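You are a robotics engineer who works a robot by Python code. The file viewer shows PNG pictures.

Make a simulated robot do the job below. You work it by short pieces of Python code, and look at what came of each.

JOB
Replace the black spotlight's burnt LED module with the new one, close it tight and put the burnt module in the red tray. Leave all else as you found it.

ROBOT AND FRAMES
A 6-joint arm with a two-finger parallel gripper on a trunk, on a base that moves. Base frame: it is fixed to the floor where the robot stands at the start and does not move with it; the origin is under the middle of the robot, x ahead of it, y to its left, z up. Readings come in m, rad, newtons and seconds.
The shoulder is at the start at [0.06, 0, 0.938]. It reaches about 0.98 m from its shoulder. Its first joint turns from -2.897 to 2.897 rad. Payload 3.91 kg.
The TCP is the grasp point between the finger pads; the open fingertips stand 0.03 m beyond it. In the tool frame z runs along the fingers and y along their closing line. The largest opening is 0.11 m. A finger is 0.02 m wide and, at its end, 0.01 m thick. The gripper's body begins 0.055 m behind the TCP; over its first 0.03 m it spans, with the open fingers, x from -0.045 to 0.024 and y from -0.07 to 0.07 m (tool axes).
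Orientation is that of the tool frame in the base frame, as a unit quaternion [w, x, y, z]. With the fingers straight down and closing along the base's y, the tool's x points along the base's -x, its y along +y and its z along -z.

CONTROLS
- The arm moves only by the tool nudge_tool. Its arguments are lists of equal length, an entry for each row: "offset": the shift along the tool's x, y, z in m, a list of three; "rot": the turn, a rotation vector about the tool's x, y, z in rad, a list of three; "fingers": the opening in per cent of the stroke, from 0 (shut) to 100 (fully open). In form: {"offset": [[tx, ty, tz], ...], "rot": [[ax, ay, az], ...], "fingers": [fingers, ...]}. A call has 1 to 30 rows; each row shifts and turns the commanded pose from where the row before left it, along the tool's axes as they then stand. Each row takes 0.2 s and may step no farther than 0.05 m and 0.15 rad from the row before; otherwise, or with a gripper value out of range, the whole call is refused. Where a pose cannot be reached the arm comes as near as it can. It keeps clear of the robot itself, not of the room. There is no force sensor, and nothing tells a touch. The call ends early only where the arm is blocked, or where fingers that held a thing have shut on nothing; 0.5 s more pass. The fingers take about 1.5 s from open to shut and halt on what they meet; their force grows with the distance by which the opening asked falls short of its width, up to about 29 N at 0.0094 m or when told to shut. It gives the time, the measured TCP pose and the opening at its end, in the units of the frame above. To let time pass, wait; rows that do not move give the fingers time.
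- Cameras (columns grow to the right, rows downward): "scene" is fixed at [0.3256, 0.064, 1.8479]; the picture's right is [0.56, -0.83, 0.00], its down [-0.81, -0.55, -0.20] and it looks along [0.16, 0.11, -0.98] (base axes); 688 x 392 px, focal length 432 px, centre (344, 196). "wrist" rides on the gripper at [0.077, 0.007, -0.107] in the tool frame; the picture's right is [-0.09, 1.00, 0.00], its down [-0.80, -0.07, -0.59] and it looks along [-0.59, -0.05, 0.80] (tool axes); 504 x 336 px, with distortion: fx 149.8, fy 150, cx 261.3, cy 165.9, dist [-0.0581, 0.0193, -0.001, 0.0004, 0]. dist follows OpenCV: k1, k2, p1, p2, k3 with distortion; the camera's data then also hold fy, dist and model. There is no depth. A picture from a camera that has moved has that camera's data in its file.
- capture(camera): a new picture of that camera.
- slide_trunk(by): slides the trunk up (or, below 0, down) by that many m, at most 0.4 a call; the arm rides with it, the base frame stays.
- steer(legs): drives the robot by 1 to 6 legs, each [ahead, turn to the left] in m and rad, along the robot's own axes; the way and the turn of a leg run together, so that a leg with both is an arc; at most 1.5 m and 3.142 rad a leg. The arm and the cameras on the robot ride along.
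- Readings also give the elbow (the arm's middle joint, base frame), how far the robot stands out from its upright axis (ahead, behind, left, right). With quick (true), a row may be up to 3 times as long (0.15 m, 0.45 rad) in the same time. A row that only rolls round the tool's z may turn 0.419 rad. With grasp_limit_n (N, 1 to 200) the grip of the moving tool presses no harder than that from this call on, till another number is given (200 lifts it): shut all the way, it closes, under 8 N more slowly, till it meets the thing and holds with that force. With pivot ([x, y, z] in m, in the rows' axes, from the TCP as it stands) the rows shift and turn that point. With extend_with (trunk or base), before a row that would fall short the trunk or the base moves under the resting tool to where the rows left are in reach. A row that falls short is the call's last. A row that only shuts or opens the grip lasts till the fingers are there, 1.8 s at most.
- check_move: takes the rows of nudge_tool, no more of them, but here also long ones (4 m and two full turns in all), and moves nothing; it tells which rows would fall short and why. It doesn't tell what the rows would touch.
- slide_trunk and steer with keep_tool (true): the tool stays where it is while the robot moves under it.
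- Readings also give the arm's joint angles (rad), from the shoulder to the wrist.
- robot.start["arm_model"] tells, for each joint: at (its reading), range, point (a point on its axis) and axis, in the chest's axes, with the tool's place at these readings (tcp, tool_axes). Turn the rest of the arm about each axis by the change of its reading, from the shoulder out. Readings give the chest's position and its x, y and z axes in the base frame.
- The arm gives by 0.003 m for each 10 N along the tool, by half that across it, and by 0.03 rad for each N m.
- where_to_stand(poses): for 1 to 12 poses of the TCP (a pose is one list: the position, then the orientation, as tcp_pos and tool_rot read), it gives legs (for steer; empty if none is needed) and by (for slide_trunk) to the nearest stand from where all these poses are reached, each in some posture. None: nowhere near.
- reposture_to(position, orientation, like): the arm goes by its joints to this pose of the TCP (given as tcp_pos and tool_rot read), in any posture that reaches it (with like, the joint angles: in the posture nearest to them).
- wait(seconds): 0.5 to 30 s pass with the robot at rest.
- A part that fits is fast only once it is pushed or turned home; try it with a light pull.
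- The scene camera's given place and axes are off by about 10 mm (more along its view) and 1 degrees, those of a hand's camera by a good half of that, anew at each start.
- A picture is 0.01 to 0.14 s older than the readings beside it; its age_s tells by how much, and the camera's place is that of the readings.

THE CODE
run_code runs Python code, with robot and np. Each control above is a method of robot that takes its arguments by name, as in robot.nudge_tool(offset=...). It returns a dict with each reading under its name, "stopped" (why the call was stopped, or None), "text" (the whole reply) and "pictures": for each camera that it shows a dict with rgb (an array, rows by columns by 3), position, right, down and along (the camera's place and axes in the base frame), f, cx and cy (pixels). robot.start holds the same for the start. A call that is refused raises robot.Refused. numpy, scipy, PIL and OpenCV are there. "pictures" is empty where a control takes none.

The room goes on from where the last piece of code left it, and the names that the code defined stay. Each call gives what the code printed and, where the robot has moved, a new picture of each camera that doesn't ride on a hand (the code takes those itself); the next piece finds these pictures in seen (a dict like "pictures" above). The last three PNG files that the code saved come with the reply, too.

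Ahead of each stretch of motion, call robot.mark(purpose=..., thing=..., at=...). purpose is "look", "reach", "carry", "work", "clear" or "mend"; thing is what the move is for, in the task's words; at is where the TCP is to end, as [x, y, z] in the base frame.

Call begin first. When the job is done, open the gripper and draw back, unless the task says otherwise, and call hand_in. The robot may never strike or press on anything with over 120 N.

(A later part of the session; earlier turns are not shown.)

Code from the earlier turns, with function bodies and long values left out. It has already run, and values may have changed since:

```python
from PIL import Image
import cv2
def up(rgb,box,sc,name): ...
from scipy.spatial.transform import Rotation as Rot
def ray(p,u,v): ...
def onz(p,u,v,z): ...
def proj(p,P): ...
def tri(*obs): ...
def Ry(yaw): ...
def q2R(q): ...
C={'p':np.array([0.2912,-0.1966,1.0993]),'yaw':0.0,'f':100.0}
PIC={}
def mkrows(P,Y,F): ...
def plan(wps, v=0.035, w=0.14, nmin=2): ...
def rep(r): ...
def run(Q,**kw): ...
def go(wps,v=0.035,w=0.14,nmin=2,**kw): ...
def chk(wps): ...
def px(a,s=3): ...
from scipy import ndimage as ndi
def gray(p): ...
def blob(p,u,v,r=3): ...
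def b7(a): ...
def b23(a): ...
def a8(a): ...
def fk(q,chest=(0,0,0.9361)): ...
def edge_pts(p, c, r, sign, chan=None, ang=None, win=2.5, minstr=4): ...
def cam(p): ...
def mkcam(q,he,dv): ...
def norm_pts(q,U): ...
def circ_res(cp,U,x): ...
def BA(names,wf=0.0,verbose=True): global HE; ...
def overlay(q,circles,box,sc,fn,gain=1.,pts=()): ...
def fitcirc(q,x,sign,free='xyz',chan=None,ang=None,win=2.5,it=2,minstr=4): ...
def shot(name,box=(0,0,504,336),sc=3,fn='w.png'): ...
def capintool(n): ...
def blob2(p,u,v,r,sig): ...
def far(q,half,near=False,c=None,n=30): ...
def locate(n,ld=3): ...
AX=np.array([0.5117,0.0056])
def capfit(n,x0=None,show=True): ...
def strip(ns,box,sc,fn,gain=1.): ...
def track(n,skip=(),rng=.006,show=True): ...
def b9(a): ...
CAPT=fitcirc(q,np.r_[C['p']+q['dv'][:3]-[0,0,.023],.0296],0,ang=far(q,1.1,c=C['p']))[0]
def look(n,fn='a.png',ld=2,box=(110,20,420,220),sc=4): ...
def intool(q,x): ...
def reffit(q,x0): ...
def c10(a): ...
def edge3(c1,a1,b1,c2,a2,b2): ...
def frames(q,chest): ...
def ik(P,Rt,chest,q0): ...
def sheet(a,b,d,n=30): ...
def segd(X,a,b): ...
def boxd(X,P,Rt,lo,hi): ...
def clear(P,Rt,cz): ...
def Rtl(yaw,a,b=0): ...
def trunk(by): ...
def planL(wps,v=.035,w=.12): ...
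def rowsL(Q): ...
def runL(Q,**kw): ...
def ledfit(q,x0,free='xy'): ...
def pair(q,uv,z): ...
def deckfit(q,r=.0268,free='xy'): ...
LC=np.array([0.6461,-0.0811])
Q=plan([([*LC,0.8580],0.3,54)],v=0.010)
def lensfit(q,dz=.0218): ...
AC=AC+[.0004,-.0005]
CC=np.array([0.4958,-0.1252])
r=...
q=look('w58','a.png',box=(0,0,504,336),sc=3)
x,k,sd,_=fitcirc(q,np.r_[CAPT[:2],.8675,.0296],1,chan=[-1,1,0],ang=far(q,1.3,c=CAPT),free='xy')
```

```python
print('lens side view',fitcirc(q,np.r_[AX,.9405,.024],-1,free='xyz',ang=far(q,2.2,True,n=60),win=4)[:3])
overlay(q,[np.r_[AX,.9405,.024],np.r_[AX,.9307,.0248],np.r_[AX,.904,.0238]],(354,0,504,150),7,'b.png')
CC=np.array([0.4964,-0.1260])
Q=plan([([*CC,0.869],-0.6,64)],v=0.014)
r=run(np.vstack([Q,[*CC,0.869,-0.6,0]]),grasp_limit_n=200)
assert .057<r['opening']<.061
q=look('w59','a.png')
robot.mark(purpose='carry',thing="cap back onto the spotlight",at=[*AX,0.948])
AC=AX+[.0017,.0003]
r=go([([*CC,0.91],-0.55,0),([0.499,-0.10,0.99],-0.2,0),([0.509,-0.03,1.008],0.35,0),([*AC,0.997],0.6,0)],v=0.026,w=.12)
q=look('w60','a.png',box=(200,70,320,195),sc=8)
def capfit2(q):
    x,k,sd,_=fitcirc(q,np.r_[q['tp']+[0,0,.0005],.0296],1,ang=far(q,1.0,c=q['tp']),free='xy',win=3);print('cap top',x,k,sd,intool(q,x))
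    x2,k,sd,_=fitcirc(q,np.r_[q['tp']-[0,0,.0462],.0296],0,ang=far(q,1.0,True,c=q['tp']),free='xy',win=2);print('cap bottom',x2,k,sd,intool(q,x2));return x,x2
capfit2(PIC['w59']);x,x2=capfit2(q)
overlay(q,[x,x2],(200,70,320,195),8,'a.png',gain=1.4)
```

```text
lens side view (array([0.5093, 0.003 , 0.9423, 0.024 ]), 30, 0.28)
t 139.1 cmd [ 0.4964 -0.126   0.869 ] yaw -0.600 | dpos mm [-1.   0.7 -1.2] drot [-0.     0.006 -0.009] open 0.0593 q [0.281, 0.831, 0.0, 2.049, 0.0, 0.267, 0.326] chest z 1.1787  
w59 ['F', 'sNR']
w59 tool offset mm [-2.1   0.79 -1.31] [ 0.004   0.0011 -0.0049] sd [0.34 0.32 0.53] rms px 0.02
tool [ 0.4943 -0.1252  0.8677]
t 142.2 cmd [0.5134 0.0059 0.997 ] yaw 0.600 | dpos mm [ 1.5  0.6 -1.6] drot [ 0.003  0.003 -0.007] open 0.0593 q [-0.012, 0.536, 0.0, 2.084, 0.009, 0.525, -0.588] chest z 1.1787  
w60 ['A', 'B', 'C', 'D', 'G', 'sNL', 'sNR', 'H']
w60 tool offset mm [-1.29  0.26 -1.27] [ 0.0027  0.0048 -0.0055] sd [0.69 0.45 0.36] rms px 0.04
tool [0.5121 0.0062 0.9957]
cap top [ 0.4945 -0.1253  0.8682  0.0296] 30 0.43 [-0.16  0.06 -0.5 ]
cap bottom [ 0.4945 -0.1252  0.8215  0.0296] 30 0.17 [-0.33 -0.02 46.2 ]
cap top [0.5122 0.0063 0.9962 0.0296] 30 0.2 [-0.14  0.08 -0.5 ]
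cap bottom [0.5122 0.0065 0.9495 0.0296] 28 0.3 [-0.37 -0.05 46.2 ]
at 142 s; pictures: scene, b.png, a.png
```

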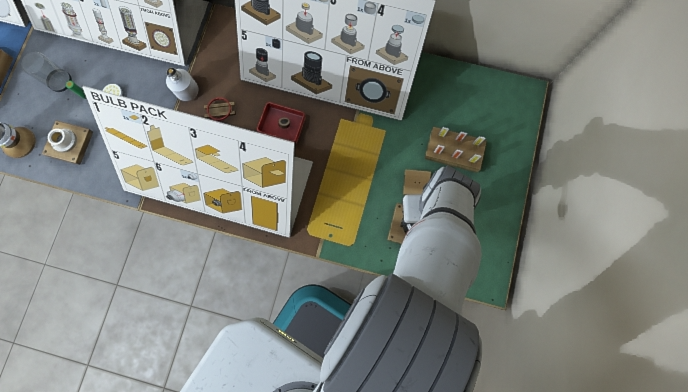

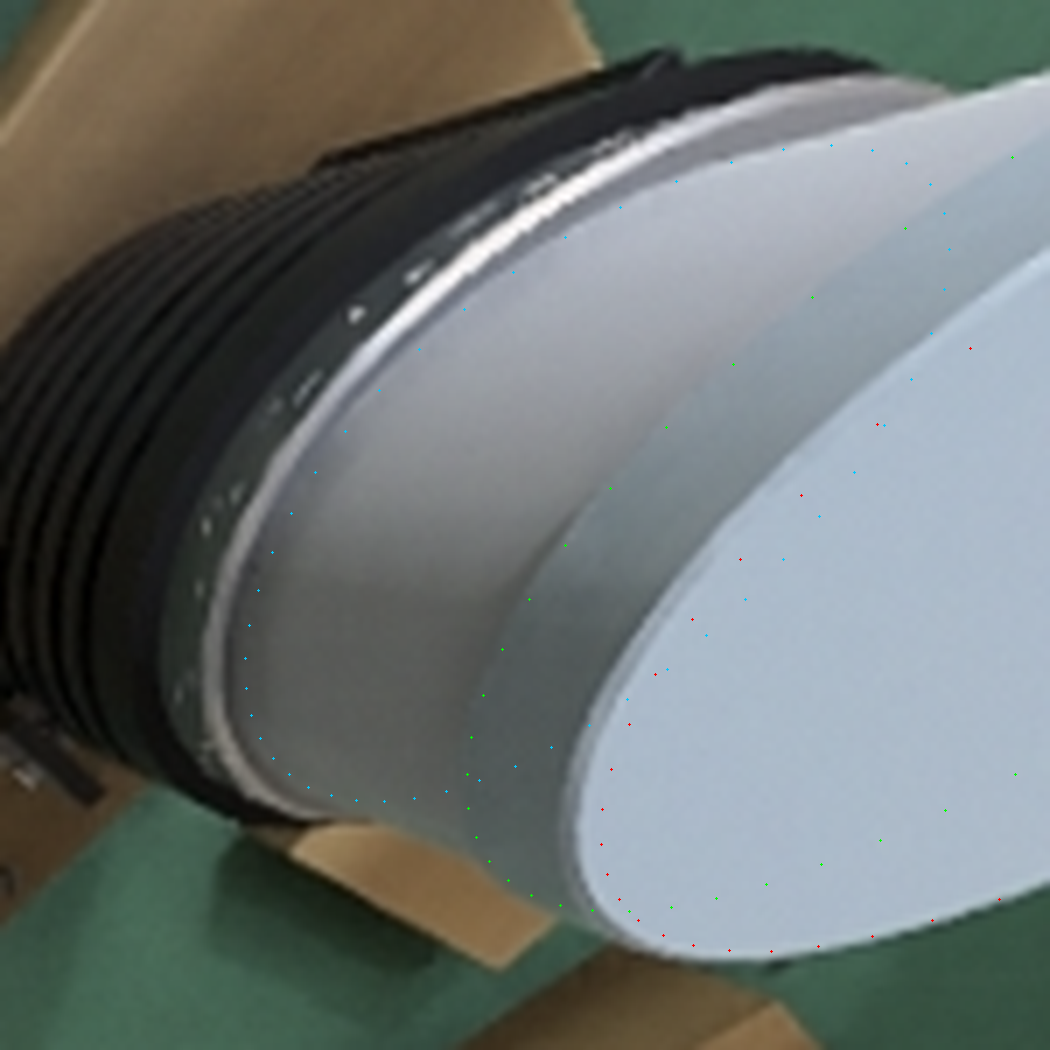

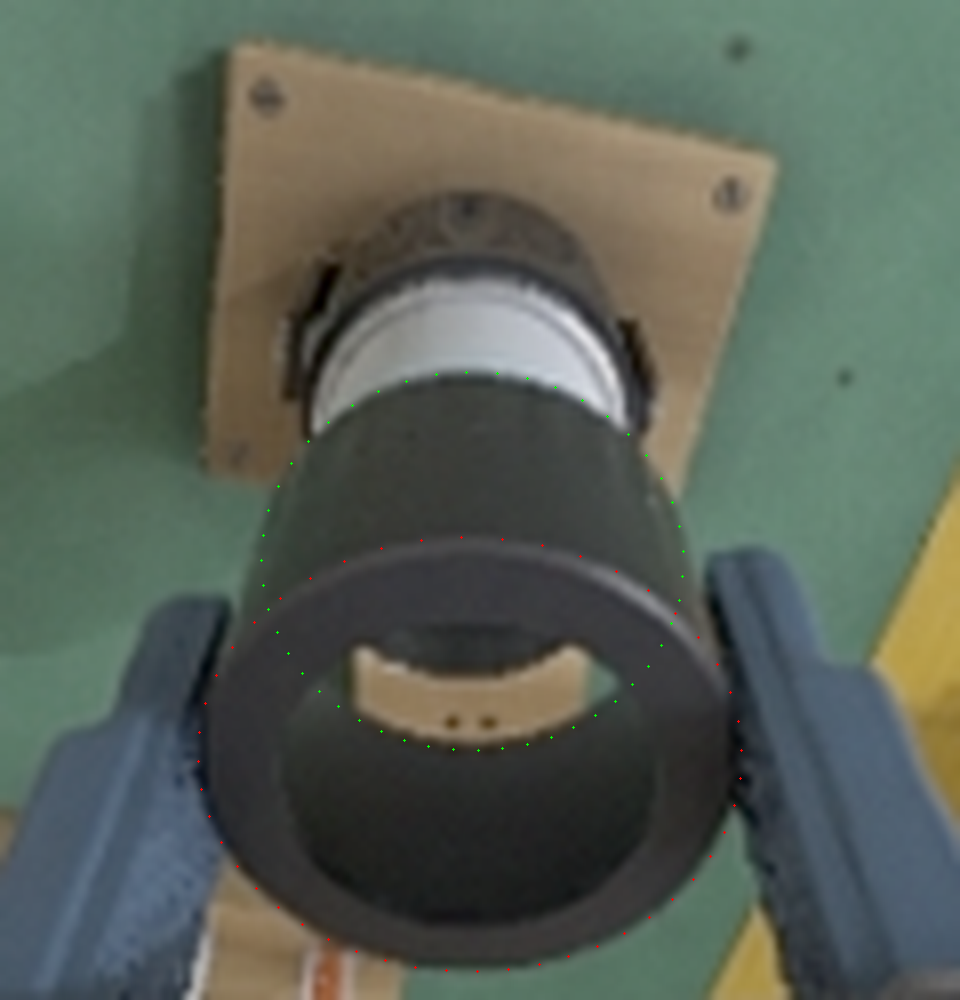

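```python
AC=AC+[-.0005,-.001]
r=go([([*AC,0.992],0.6,0),([*AC,0.955],0.6,0)],v=0.006)
q=look('w61','a.png',box=(200,70,320,195),sc=8);x,x2=capfit2(q)
```

```text
t 144.4 cmd [0.5129 0.0049 0.955 ] yaw 0.600 | dpos mm [-0.   0.9 -1.3] drot [ 0.003  0.003 -0.007] open 0.0593 q [-0.01, 0.628, 0.0, 2.086, 0.01, 0.431, -0.592] chest z 1.1787  
w61 ['A', 'B', 'C', 'D', 'G', 'sNL', 'sNR', 'H']
w61 tool offset mm [-1.37 -0.44 -1.15] [ 0.0039  0.005  -0.0066] sd [0.51 0.32 0.29] rms px 0.03
tool [0.5115 0.0045 0.9538]
cap top [0.5116 0.0046 0.9543 0.0296] 30 0.17 [-0.15  0.12 -0.5 ]
cap bottom [0.5106 0.0039 0.9076 0.0296] 29 0.56 [ 0.97 -0.26 46.2 ]
at 144 s; pictures: scene, a.png
```

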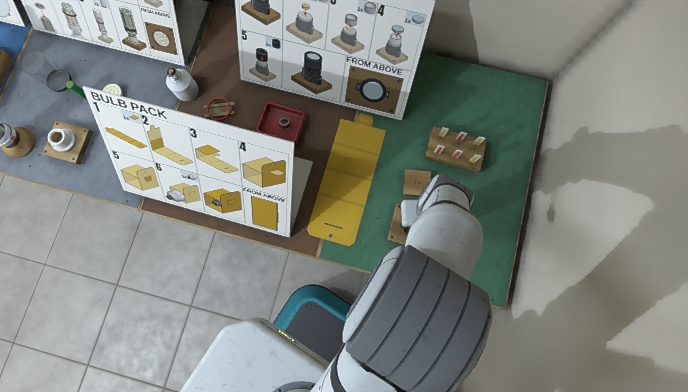

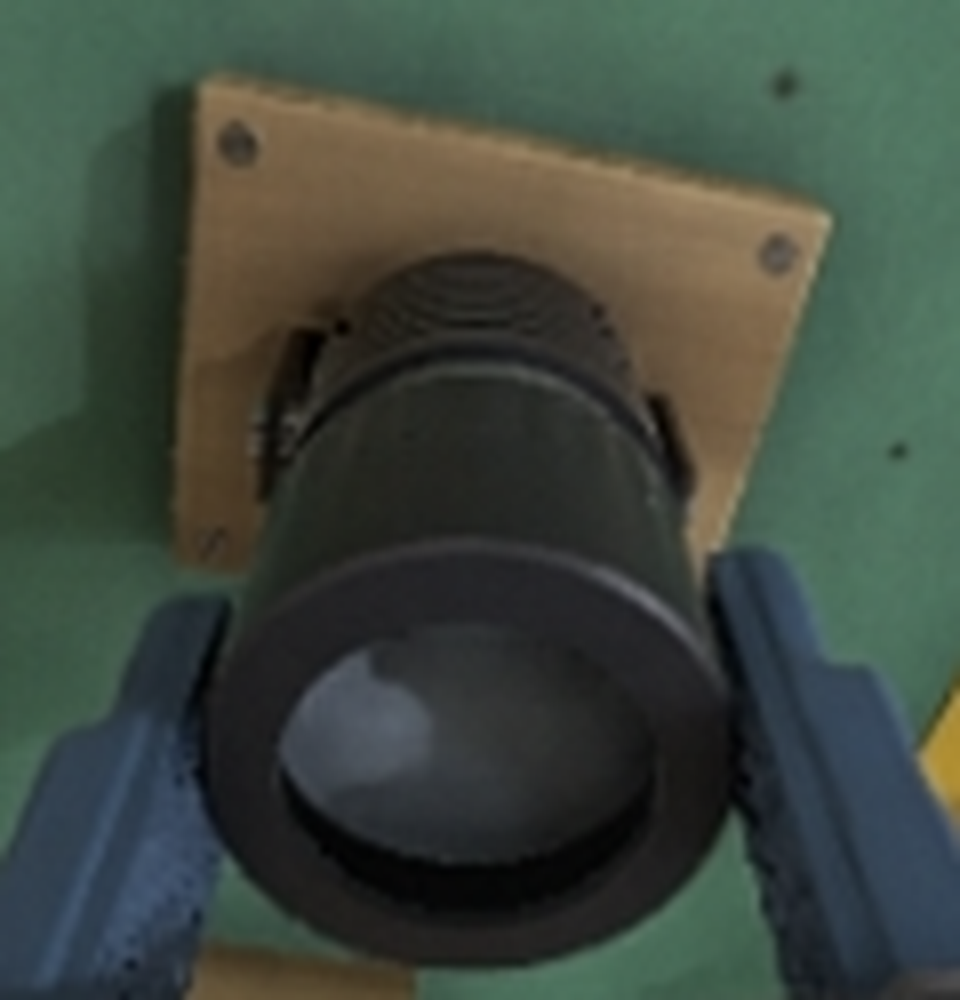

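```python
AC=AC+[.0001,.0008]
r=run(np.array([[*AC,z,.6,0] for z in(.954,.952,.950,.9485,.9475)]))
q=look('w62','a.png',box=(200,70,320,195),sc=8,ld=5);x,x2=capfit2(q)
```

```text
t 145.7 cmd [0.513  0.0057 0.9475] yaw 0.600 | dpos mm [-0.6 -0.2  0.3] drot [ 0.001  0.003 -0.007] open 0.0593 q [-0.012, 0.639, 0.0, 2.084, 0.005, 0.422, -0.586] chest z 1.1781  
w62 ['A', 'B', 'C', 'D', 'G', 'sNL', 'sNR', 'H']
w62 tool offset mm [-2.02 -0.31  1.62] [ 0.0014  0.0032 -0.0063] sd [0.51 0.32 0.3 ] rms px 0.05
tool [0.511  0.0054 0.9491]
cap top [0.5109 0.0054 0.9496 0.0296] 30 0.14 [ 0.07  0.   -0.5 ]
cap bottom [0.5091 0.0047 0.9029 0.0296] 26 0.3 [ 1.86  0.3  46.2 ]
at 146 s; pictures: scene, a.png
```

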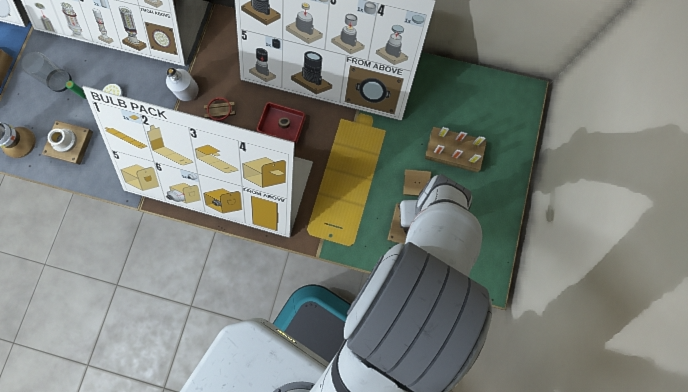

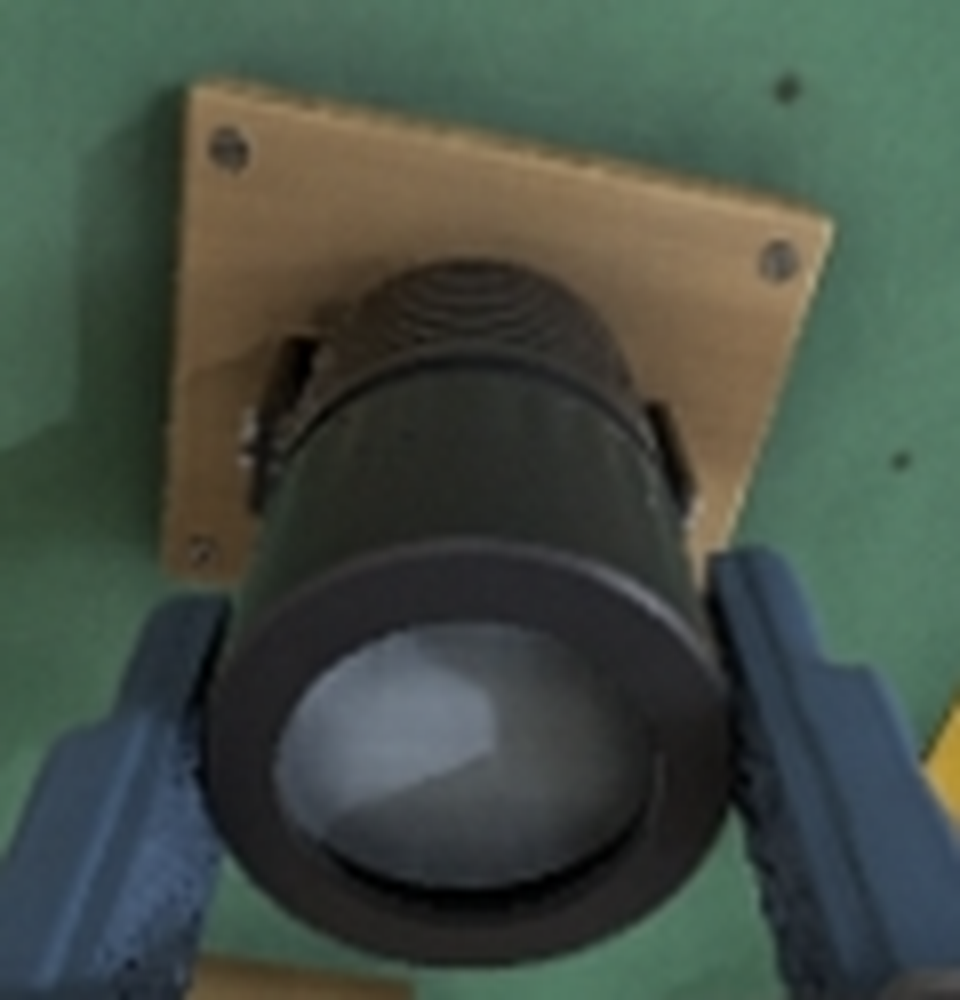

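```python
robot.mark(purpose='work',thing="black spotlight's cap (screw tight)",at=[*AX,0.942])
AC=AC+[.0003,0]
r=go([([*AC,0.9465],-2.9,0)])
q=look('w63','a.png',box=(200,70,320,195),sc=8,ld=5);capfit2(q);capfit('w63')
strip(['w4','w14','w63'],(220,95,298,195),7,'a.png',1.7)
```

```text
t 151.3 cmd [0.5133 0.0057 0.9465] yaw -2.900 | dpos mm [-1.8 -0.1  1.7] drot [-0.004 -0.002 -0.005] open 0.0593 q [-0.014, 0.639, 0.0, 2.091, -0.009, 0.41, 2.927] chest z 1.178  
w63 ['A', 'E', 'F', 'G', 'sFL', 'sFR']
w63 tool offset mm [-0.88 -0.09  1.03] [-0.0031 -0.0008  0.0083] sd [0.41 0.26 0.34] rms px 0.07
tool [0.5124 0.0056 0.9475]
cap top [0.5128 0.0052 0.948  0.0296] 23 0.73 [ 0.28  0.49 -0.5 ]
cap bottom [0.514  0.0061 0.9013 0.0296] 27 0.49 [ 1.67 -0.25 46.2 ]
w63 cap [0.5123 0.0057 0.9493] tool [0.5124 0.0056 0.9475] in tool [-0.08 -0.08 -1.76] 18 24 0.32
at 151 s; pictures: scene, a.png
```

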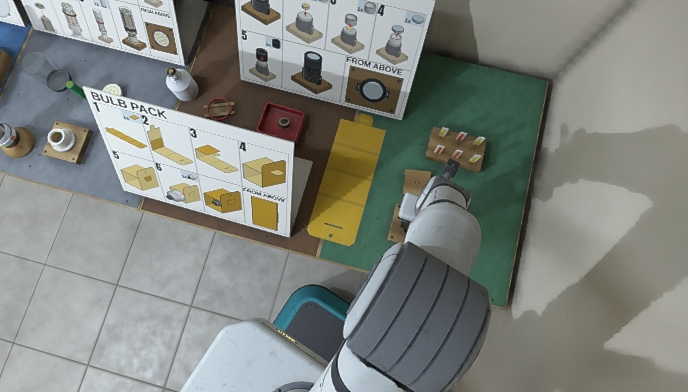

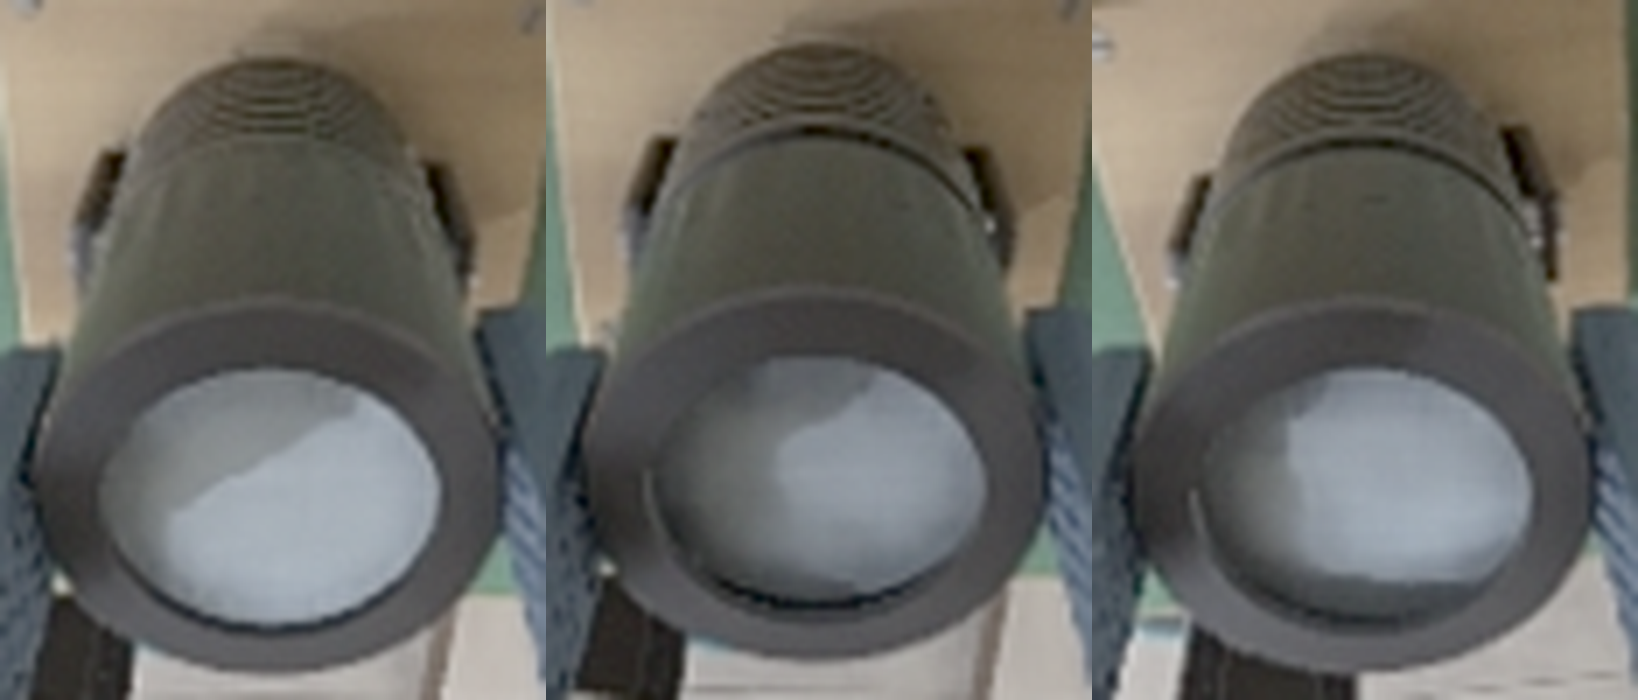

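```python
def regrip(z,yaw):
    y=C['yaw']; r=run(np.array([[*AC,z,y,0],[*AC,z,y,64]])); assert r['opening']>.066 and not r['stopped']
    Q=plan([([*AC,z],yaw,64)],w=0.39); r=run(np.vstack([Q,[*AC,z,yaw,0]])); assert .057<r['opening']<.061 and not r['stopped']
def stroke(dz,yaw,w=.25):
    z=C['p'][2]+dz;y=C['yaw']-.12;n=int(np.ceil((y-yaw-.1)/w))
    return run(np.array([[*AC,z,a,0] for a in list(np.linspace(y,yaw+.1,n+1))+[yaw]]))
regrip(.9483,2.9)
r=stroke(-.002,-2.9)
q=look('w64','a.png',ld=5);capfit('w64')
strip(['w4','w63','w64'],(220,95,298,195),7,'a.png',1.7)
```

```text
t 152.1 cmd [0.5133 0.0057 0.9483] yaw -2.900 | dpos mm [-0.3  0.6 -0.7] drot [-0.004 -0.002 -0.005] open 0.0703 q [-0.016, 0.639, 0.0, 2.089, -0.009, 0.412, 2.93] chest z 1.1773  
t 156.7 cmd [0.5133 0.0057 0.9483] yaw 2.900 | dpos mm [-1.   0.7  0. ] drot [-0.002  0.002 -0.007] open 0.059 q [-0.014, 0.641, 0.0, 2.086, -0.003, 0.417, -2.878] chest z 1.1773  
t 162.1 cmd [0.5133 0.0057 0.9463] yaw -2.900 | dpos mm [-0.3 -0.9  0.8] drot [-0.002 -0.    -0.009] open 0.059 q [-0.014, 0.642, 0.0, 2.087, -0.005, 0.412, 2.929] chest z 1.1773  
w64 ['A', 'E', 'F', 'G', 'sFL', 'sFR']
w64 tool offset mm [-0.2   0.13 -0.34] [-0.0024 -0.0005  0.0023] sd [0.39 0.25 0.34] rms px 0.05
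tool [0.5131 0.0058 0.946 ]
w64 cap [0.5117 0.0055 0.9471] tool [0.5131 0.0058 0.946 ] in tool [-1.47  0.01 -1.11] 23 23 0.27
at 162 s; pictures: scene, a.png
```

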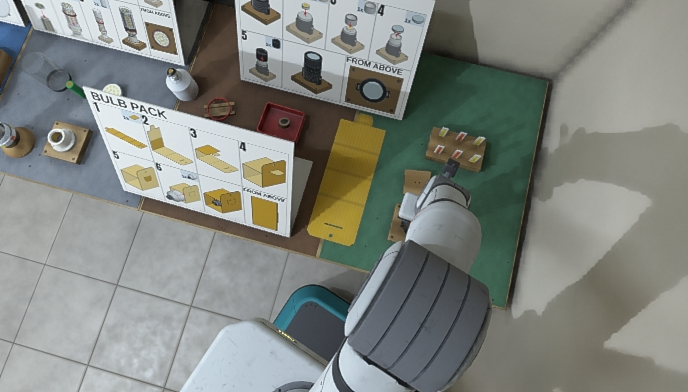

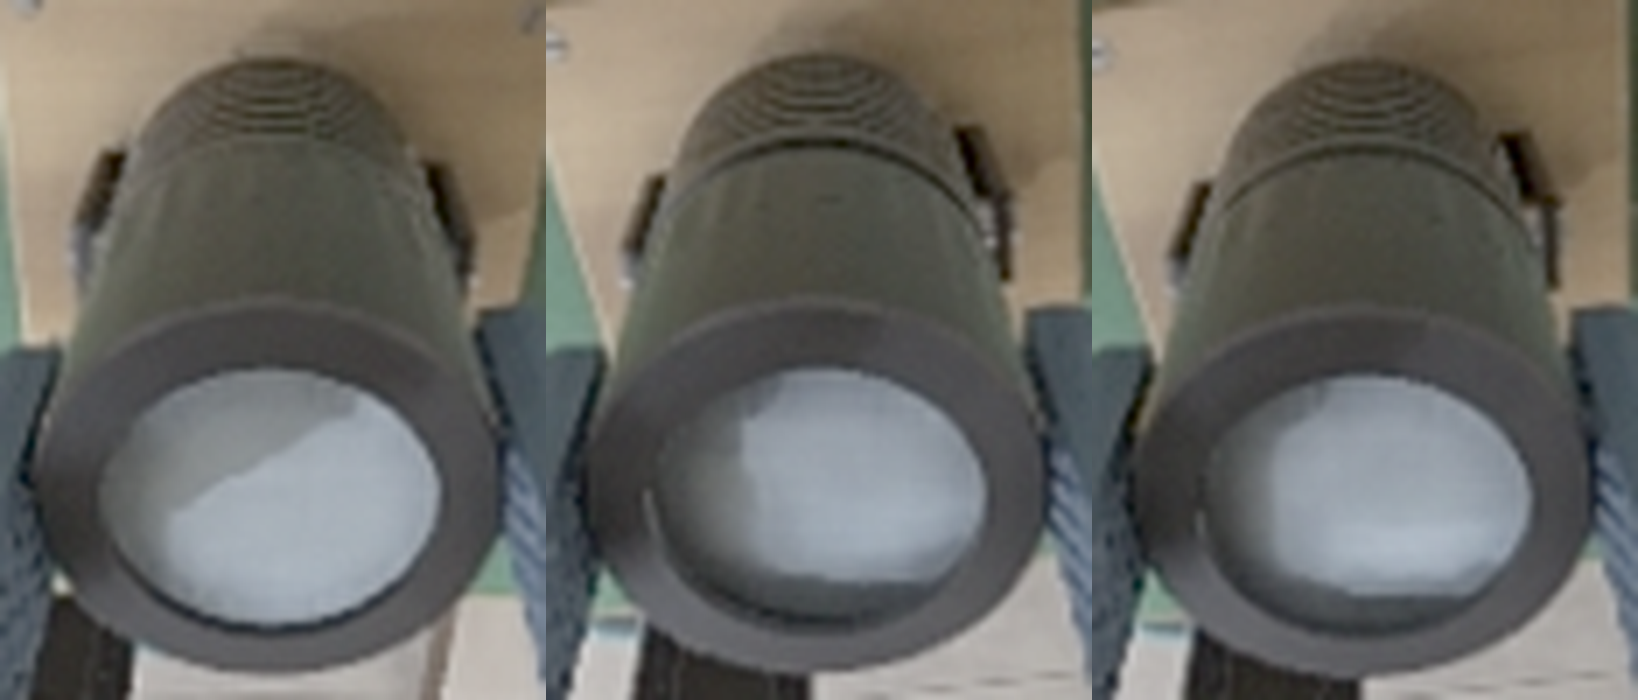

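```python
AC=AC+[-.0006,0]
regrip(.9462,2.9)
r=stroke(-.002,-2.9)
q=look('w65','a.png',ld=5);capfit('w65')
strip(['w4','w64','w65'],(220,95,298,195),7,'a.png',1.7)
```

```text
t 162.9 cmd [0.5127 0.0057 0.9462] yaw -2.900 | dpos mm [-1.4  0.7 -0.9] drot [-0.002  0.002 -0.011] open 0.07 q [-0.016, 0.642, 0.0, 2.091, -0.007, 0.408, 2.932] chest z 1.1773  
t 167.5 cmd [0.5127 0.0057 0.9462] yaw 2.900 | dpos mm [-1.2  0.3 -0.5] drot [ 0.006  0.001 -0.001] open 0.0596 q [-0.012, 0.644, 0.0, 2.087, 0.007, 0.41, -2.892] chest z 1.1773  
t 172.9 cmd [0.5127 0.0057 0.9442] yaw -2.900 | dpos mm [-1.1 -0.1  0.3] drot [ 0.004  0.002 -0.007] open 0.0596 q [-0.012, 0.649, 0.0, 2.087, 0.005, 0.408, 2.916] chest z 1.1773  
w65 ['A', 'E', 'F', 'G', 'sFL', 'sFR']
w65 tool offset mm [-0.45  0.07 -0.63] [ 0.0015  0.0018 -0.0004] sd [0.38 0.24 0.33] rms px 0.03
tool [0.5123 0.0058 0.9436]
w65 cap [0.5118 0.0057 0.9453] tool [0.5123 0.0058 0.9436] in tool [-0.48 -0.09 -1.72] 24 23 0.45
at 173 s; pictures: scene, a.png
```

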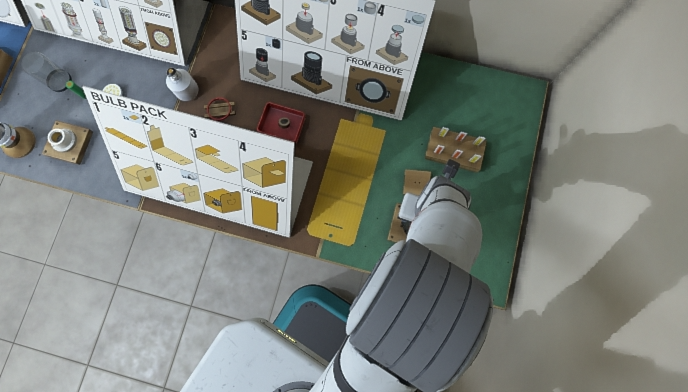

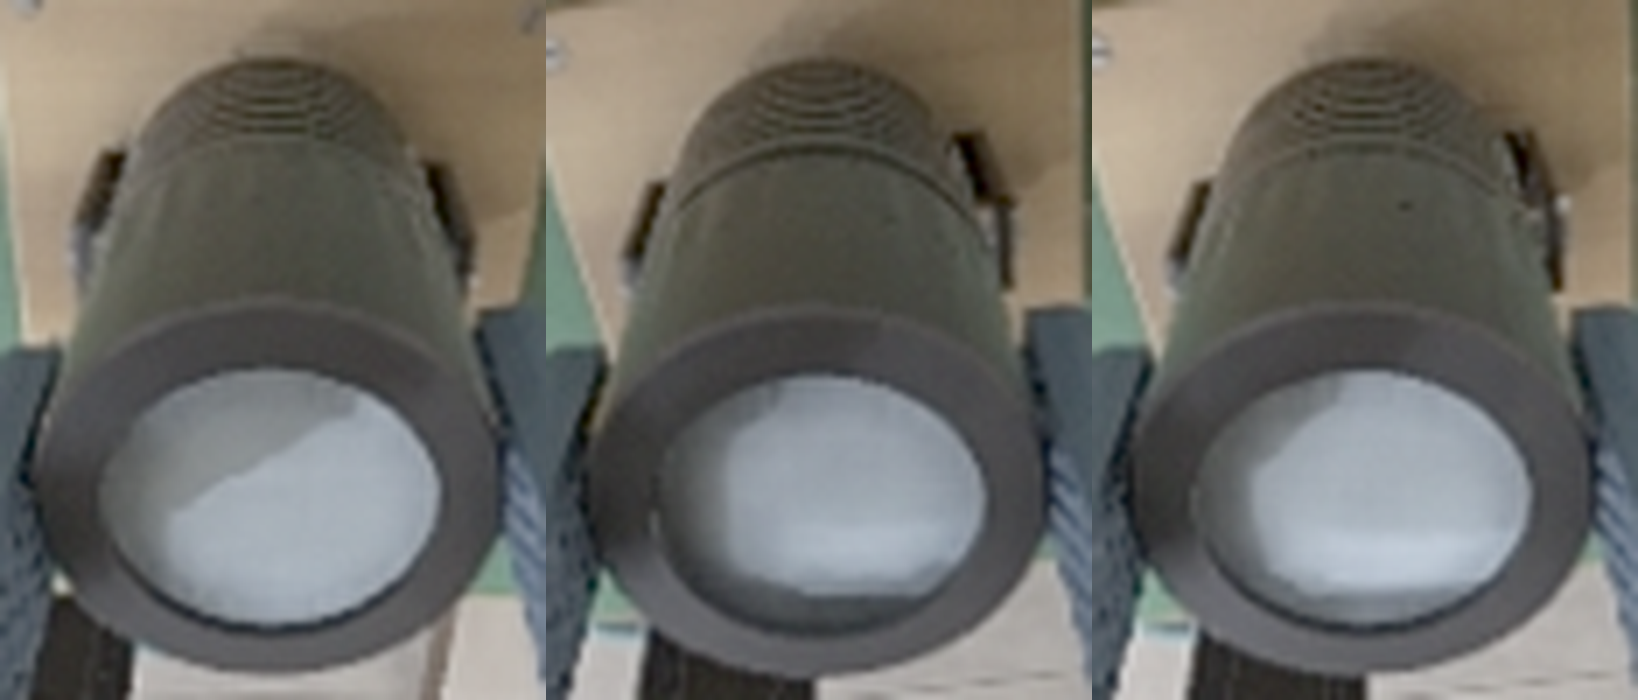

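```python
regrip(.9440,2.9)
r=stroke(-.0015,-1.2)
q=look('w66','a.png',ld=5);capfit('w66')
strip(['w5','w66'],(220,95,298,195),8,'a.png',1.7)
```

```text
t 173.5 cmd [0.5127 0.0057 0.944 ] yaw -2.900 | dpos mm [-0.8  0.   0.3] drot [ 0.004  0.002 -0.009] open 0.0703 q [-0.012, 0.649, 0.0, 2.087, 0.005, 0.408, 2.916] chest z 1.1773  
t 178.1 cmd [0.5127 0.0057 0.944 ] yaw 2.900 | dpos mm [-1.5  0.1  0.2] drot [-0.    -0.002 -0.005] open 0.0593 q [-0.012, 0.648, 0.0, 2.091, 0.003, 0.4, -2.887] chest z 1.1773  
t 182.2 cmd [0.5127 0.0057 0.9425] yaw -1.200 | dpos mm [ 0.2  1.2 -0.4] drot [0.003 0.001 0.006] open 0.0591 q [-0.012, 0.651, 0.0, 2.089, 0.005, 0.401, 1.201] chest z 1.1773  
w66 ['A', 'B', 'C', 'D', 'E', 'sNL', 'sFL', 'H']
w66 tool offset mm [-1.03  0.34 -0.25] [0.0058 0.0023 0.008 ] sd [0.43 0.5  0.34] rms px 0.05
tool [0.5117 0.006  0.9422]
w66 cap [0.512  0.0051 0.944 ] tool [0.5117 0.006  0.9422] in tool [-0.95 -0.04 -1.79] 24 24 0.15
at 182 s; pictures: scene, a.png
```

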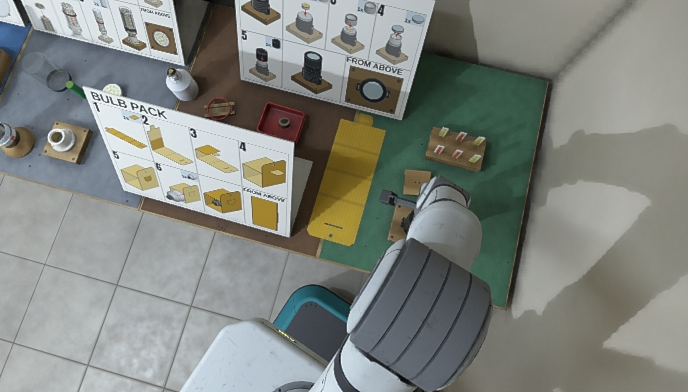

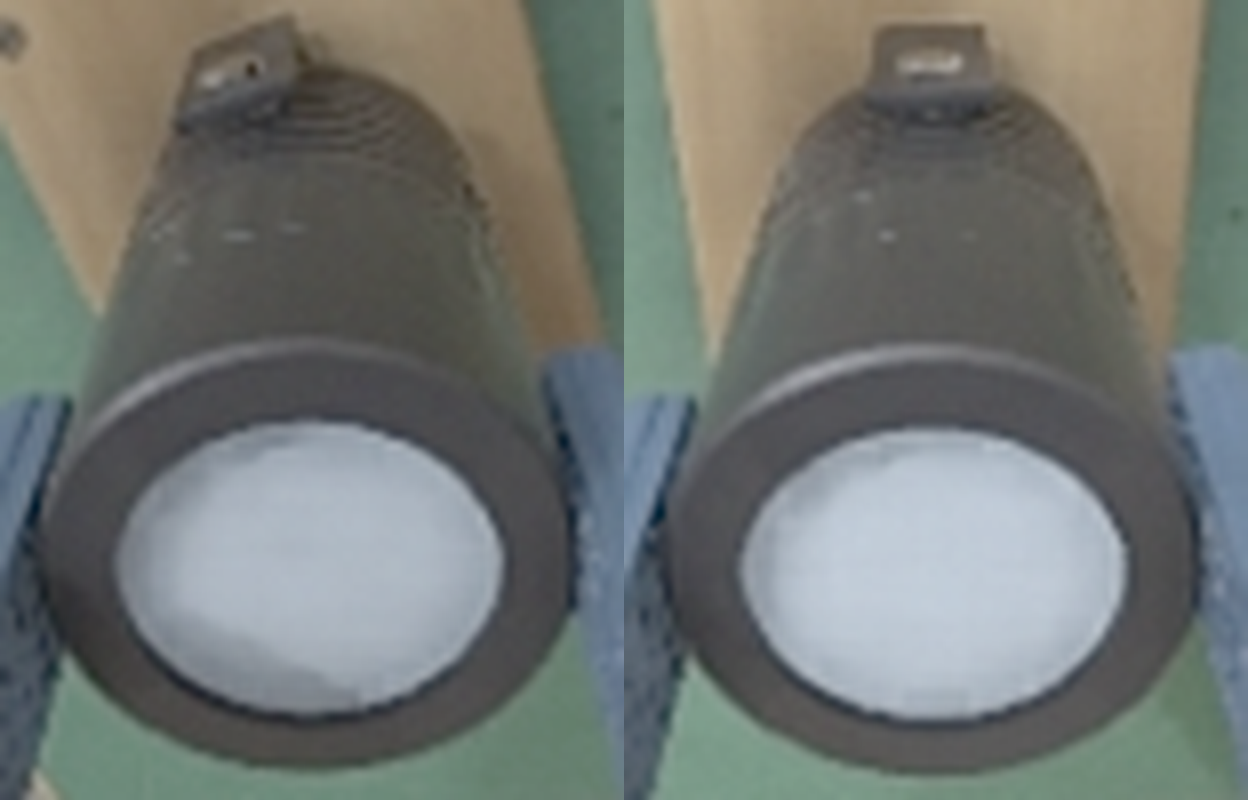

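```python
def lag(r): return Rot.from_matrix(q2R(r['tool_rot'])@Ry(C['yaw']).T).as_rotvec()[2]
ns=['w66']
for i in range(3):
    y=C['yaw'];r=run(np.array([[*C['p'],y-d,0] for d in(.08,.16,.24)]))
    n='w%d'%(67+i);q=look(n,'a.png',ld=5);capfit(n);ns.append(n)
    if lag(r)>.018 or r['stopped']: break
strip(ns,(220,95,298,195),5 if len(ns)>3 else 7,'a.png',1.7)
```

```text
t 183.2 cmd [0.5127 0.0057 0.9425] yaw -1.440 | dpos mm [ 0.2  0.8 -0.6] drot [-0.001 -0.002  0.004] open 0.0594 q [-0.012, 0.653, 0.0, 2.089, 0.0, 0.4, 1.449] chest z 1.1773  
w67 ['A', 'B', 'C', 'D', 'E', 'sNL', 'sFL', 'H']
w67 tool offset mm [-0.79 -0.17 -0.37] [0.0032 0.0006 0.0137] sd [0.41 0.47 0.36] rms px 0.05
tool [0.5119 0.0055 0.9421]
w67 cap [0.5119 0.0054 0.9442] tool [0.5119 0.0055 0.9421] in tool [-0.17 -0.05 -2.05] 24 24 0.18
t 184.1 cmd [0.5127 0.0057 0.9425] yaw -1.680 | dpos mm [ 0.1  0.9 -0.8] drot [0.    0.    0.009] open 0.0594 q [-0.014, 0.653, 0.0, 2.089, 0.0, 0.4, 1.686] chest z 1.1773  
w68 ['A', 'B', 'C', 'D', 'E', 'sNL', 'sFL', 'H']
w68 tool offset mm [-0.58  0.51 -0.59] [0.0018 0.0005 0.0155] sd [0.4  0.46 0.38] rms px 0.06
tool [0.5121 0.0062 0.9419]
w68 cap [0.512  0.0056 0.9443] tool [0.5121 0.0062 0.9419] in tool [-0.62 -0.06 -2.34] 24 24 0.16
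t 185.0 cmd [0.5127 0.0057 0.9425] yaw -1.920 | dpos mm [-0.7  0.6 -0.1] drot [-0.002 -0.001  0.018] open 0.0596 q [-0.016, 0.653, 0.0, 2.089, -0.002, 0.401, 1.92] chest z 1.1773  
w69 ['A', 'B', 'C', 'D', 'E', 'sNL', 'sFL']
w69 tool offset mm [-0.27  1.1  -0.83] [0.0012 0.0015 0.0259] sd [0.39 0.49 0.43] rms px 0.06
tool [0.5124 0.0068 0.9417]
w69 cap [0.512  0.0055 0.9439] tool [0.5124 0.0068 0.9417] in tool [-1.36  0.07 -2.27] 24 24 0.19
at 185 s; pictures: scene, a.png
```

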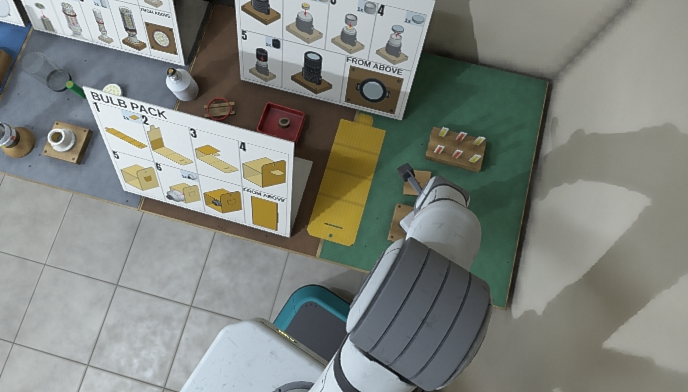

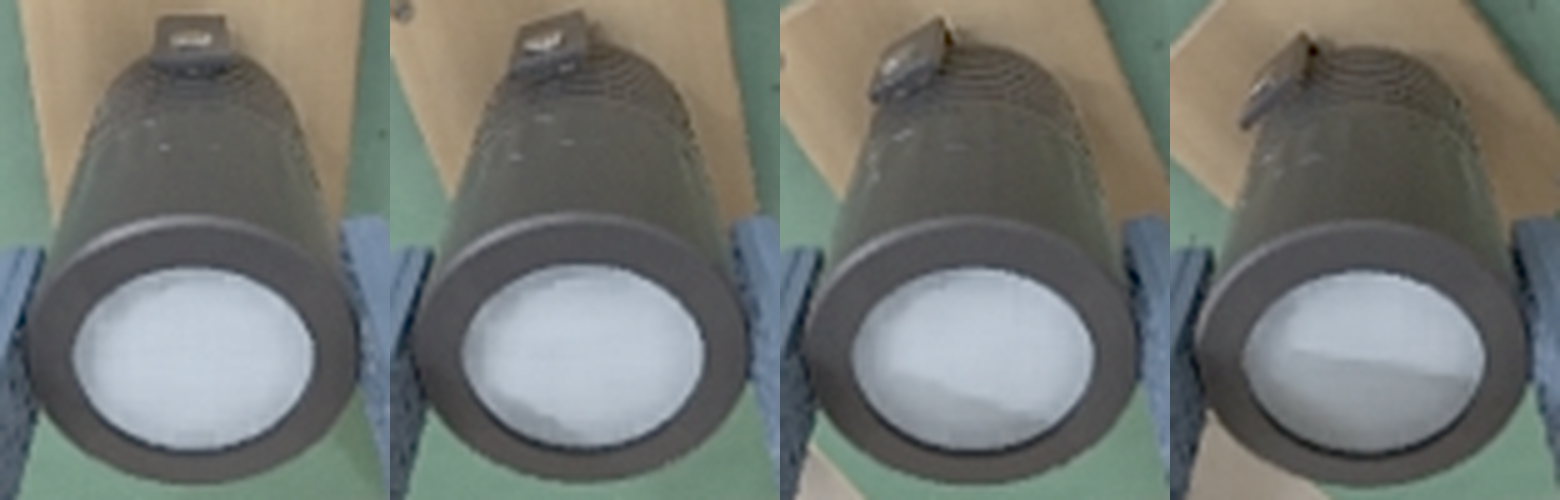

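```python
def unwrap(n,zt=None):
    q=PIC[n];x=capfit(n,show=False);a=q['cmd'][1]+q['dv'][5]+np.pi+np.linspace(1.1,-1.1,880);zz=x[2]-np.linspace(.050,.020,110)
    A,Z=np.meshgrid(a,zz);U=proj(cam(q),np.stack([x[0]+.0296*np.cos(A).ravel(),x[1]+.0296*np.sin(A).ravel(),Z.ravel()],1)).astype(np.float32)
    g=cv2.remap(gray(q).astype(np.float32),U[:,0].reshape(A.shape),U[:,1].reshape(A.shape),cv2.INTER_CUBIC);g=g-ndi.gaussian_filter(g,(3,60))
    im=np.clip(128+g*14,0,255).astype(np.uint8);cv2.putText(im,n,(2,15),0,.5,255);return im
Image.fromarray(np.vstack([unwrap(n) for n in('w4','w5','w6','w7','w66','w67','w68','w69')])).resize((1320,1100)).save('a.png')
```

```text
at 185 s; pictures: a.png
```

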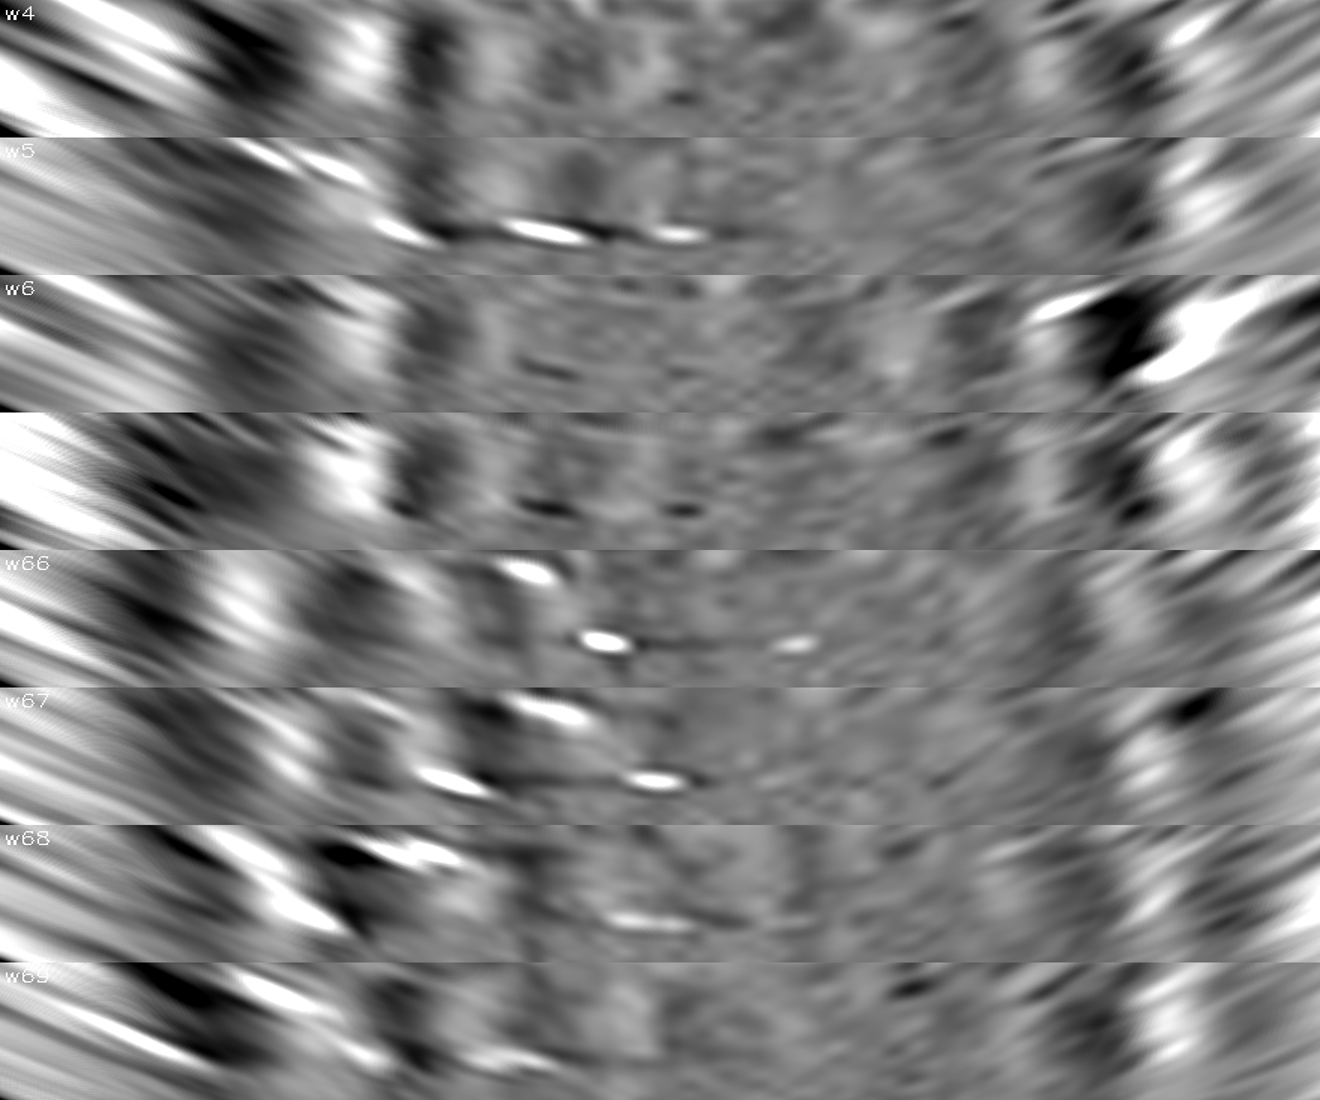

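```python
y=C['yaw'];r=run(np.array([[*C['p'],y-d,0] for d in(.065,.13)]))
q=look('w70','a.png',ld=5);capfit('w70')
def unwrapB(n,a0):
    q=PIC[n];x=np.r_[AX,.944];a=a0+np.pi+np.linspace(1.1,-1.1,880);zz=x[2]-np.linspace(.050,.020,110)
    A,Z=np.meshgrid(a,zz);U=proj(cam(q),np.stack([x[0]+.0296*np.cos(A).ravel(),x[1]+.0296*np.sin(A).ravel(),Z.ravel()],1)).astype(np.float32)
    g=cv2.remap(gray(q).astype(np.float32),U[:,0].reshape(A.shape),U[:,1].reshape(A.shape),cv2.INTER_CUBIC);g=g-ndi.gaussian_filter(g,(3,60))
    im=np.clip(128+g*14,0,255).astype(np.uint8);cv2.putText(im,n+' base',(2,15),0,.5,255);return im
Image.fromarray(np.vstack([unwrap(n) for n in('w69','w70')]+[unwrapB(n,-1.7) for n in('w66','w67','w68','w69','w70')])).resize((1320,1050)).save('a.png')
r=run(np.array([[*AC,z,C['yaw']+.015,0] for z in(.944,.9455)]))
q=look('w71','b.png',ld=6);capfit('w71')
```

```text
t 185.6 cmd [0.5127 0.0057 0.9425] yaw -2.050 | dpos mm [-1.   0.4 -1.2] drot [-0.002 -0.001  0.009] open 0.0595 q [-0.012, 0.653, 0.0, 2.089, 0.0, 0.4, 2.053] chest z 1.1773  
w70 ['A', 'B', 'C', 'D', 'E', 'sNL', 'sFL']
w70 tool offset mm [-0.68  0.3  -0.56] [ 0.0001 -0.0015  0.0222] sd [0.38 0.49 0.44] rms px 0.04
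tool [0.512  0.006  0.9419]
w70 cap [0.5118 0.0058 0.9445] tool [0.512  0.006  0.9419] in tool [-0.31 -0.07 -2.52] 24 24 0.16
t 186.3 cmd [0.5127 0.0057 0.9455] yaw -2.035 | dpos mm [-1.   0.5 -4.2] drot [-0.002 -0.001 -0.006] open 0.0593 q [-0.014, 0.649, 0.0, 2.091, -0.002, 0.4, 2.056] chest z 1.1779  
w71 ['A', 'B', 'C', 'D', 'E', 'sNL', 'sFL']
w71 tool offset mm [-0.73  0.08 -3.74] [ 0.0014 -0.0011 -0.0052] sd [0.38 0.49 0.45] rms px 0.05
tool [0.512  0.0058 0.9418]
w71 cap [0.5119 0.0056 0.9443] tool [0.512  0.0058 0.9418] in tool [-0.16  0.05 -2.53] 24 24 0.19
at 186 s; pictures: scene, a.png, b.png
```

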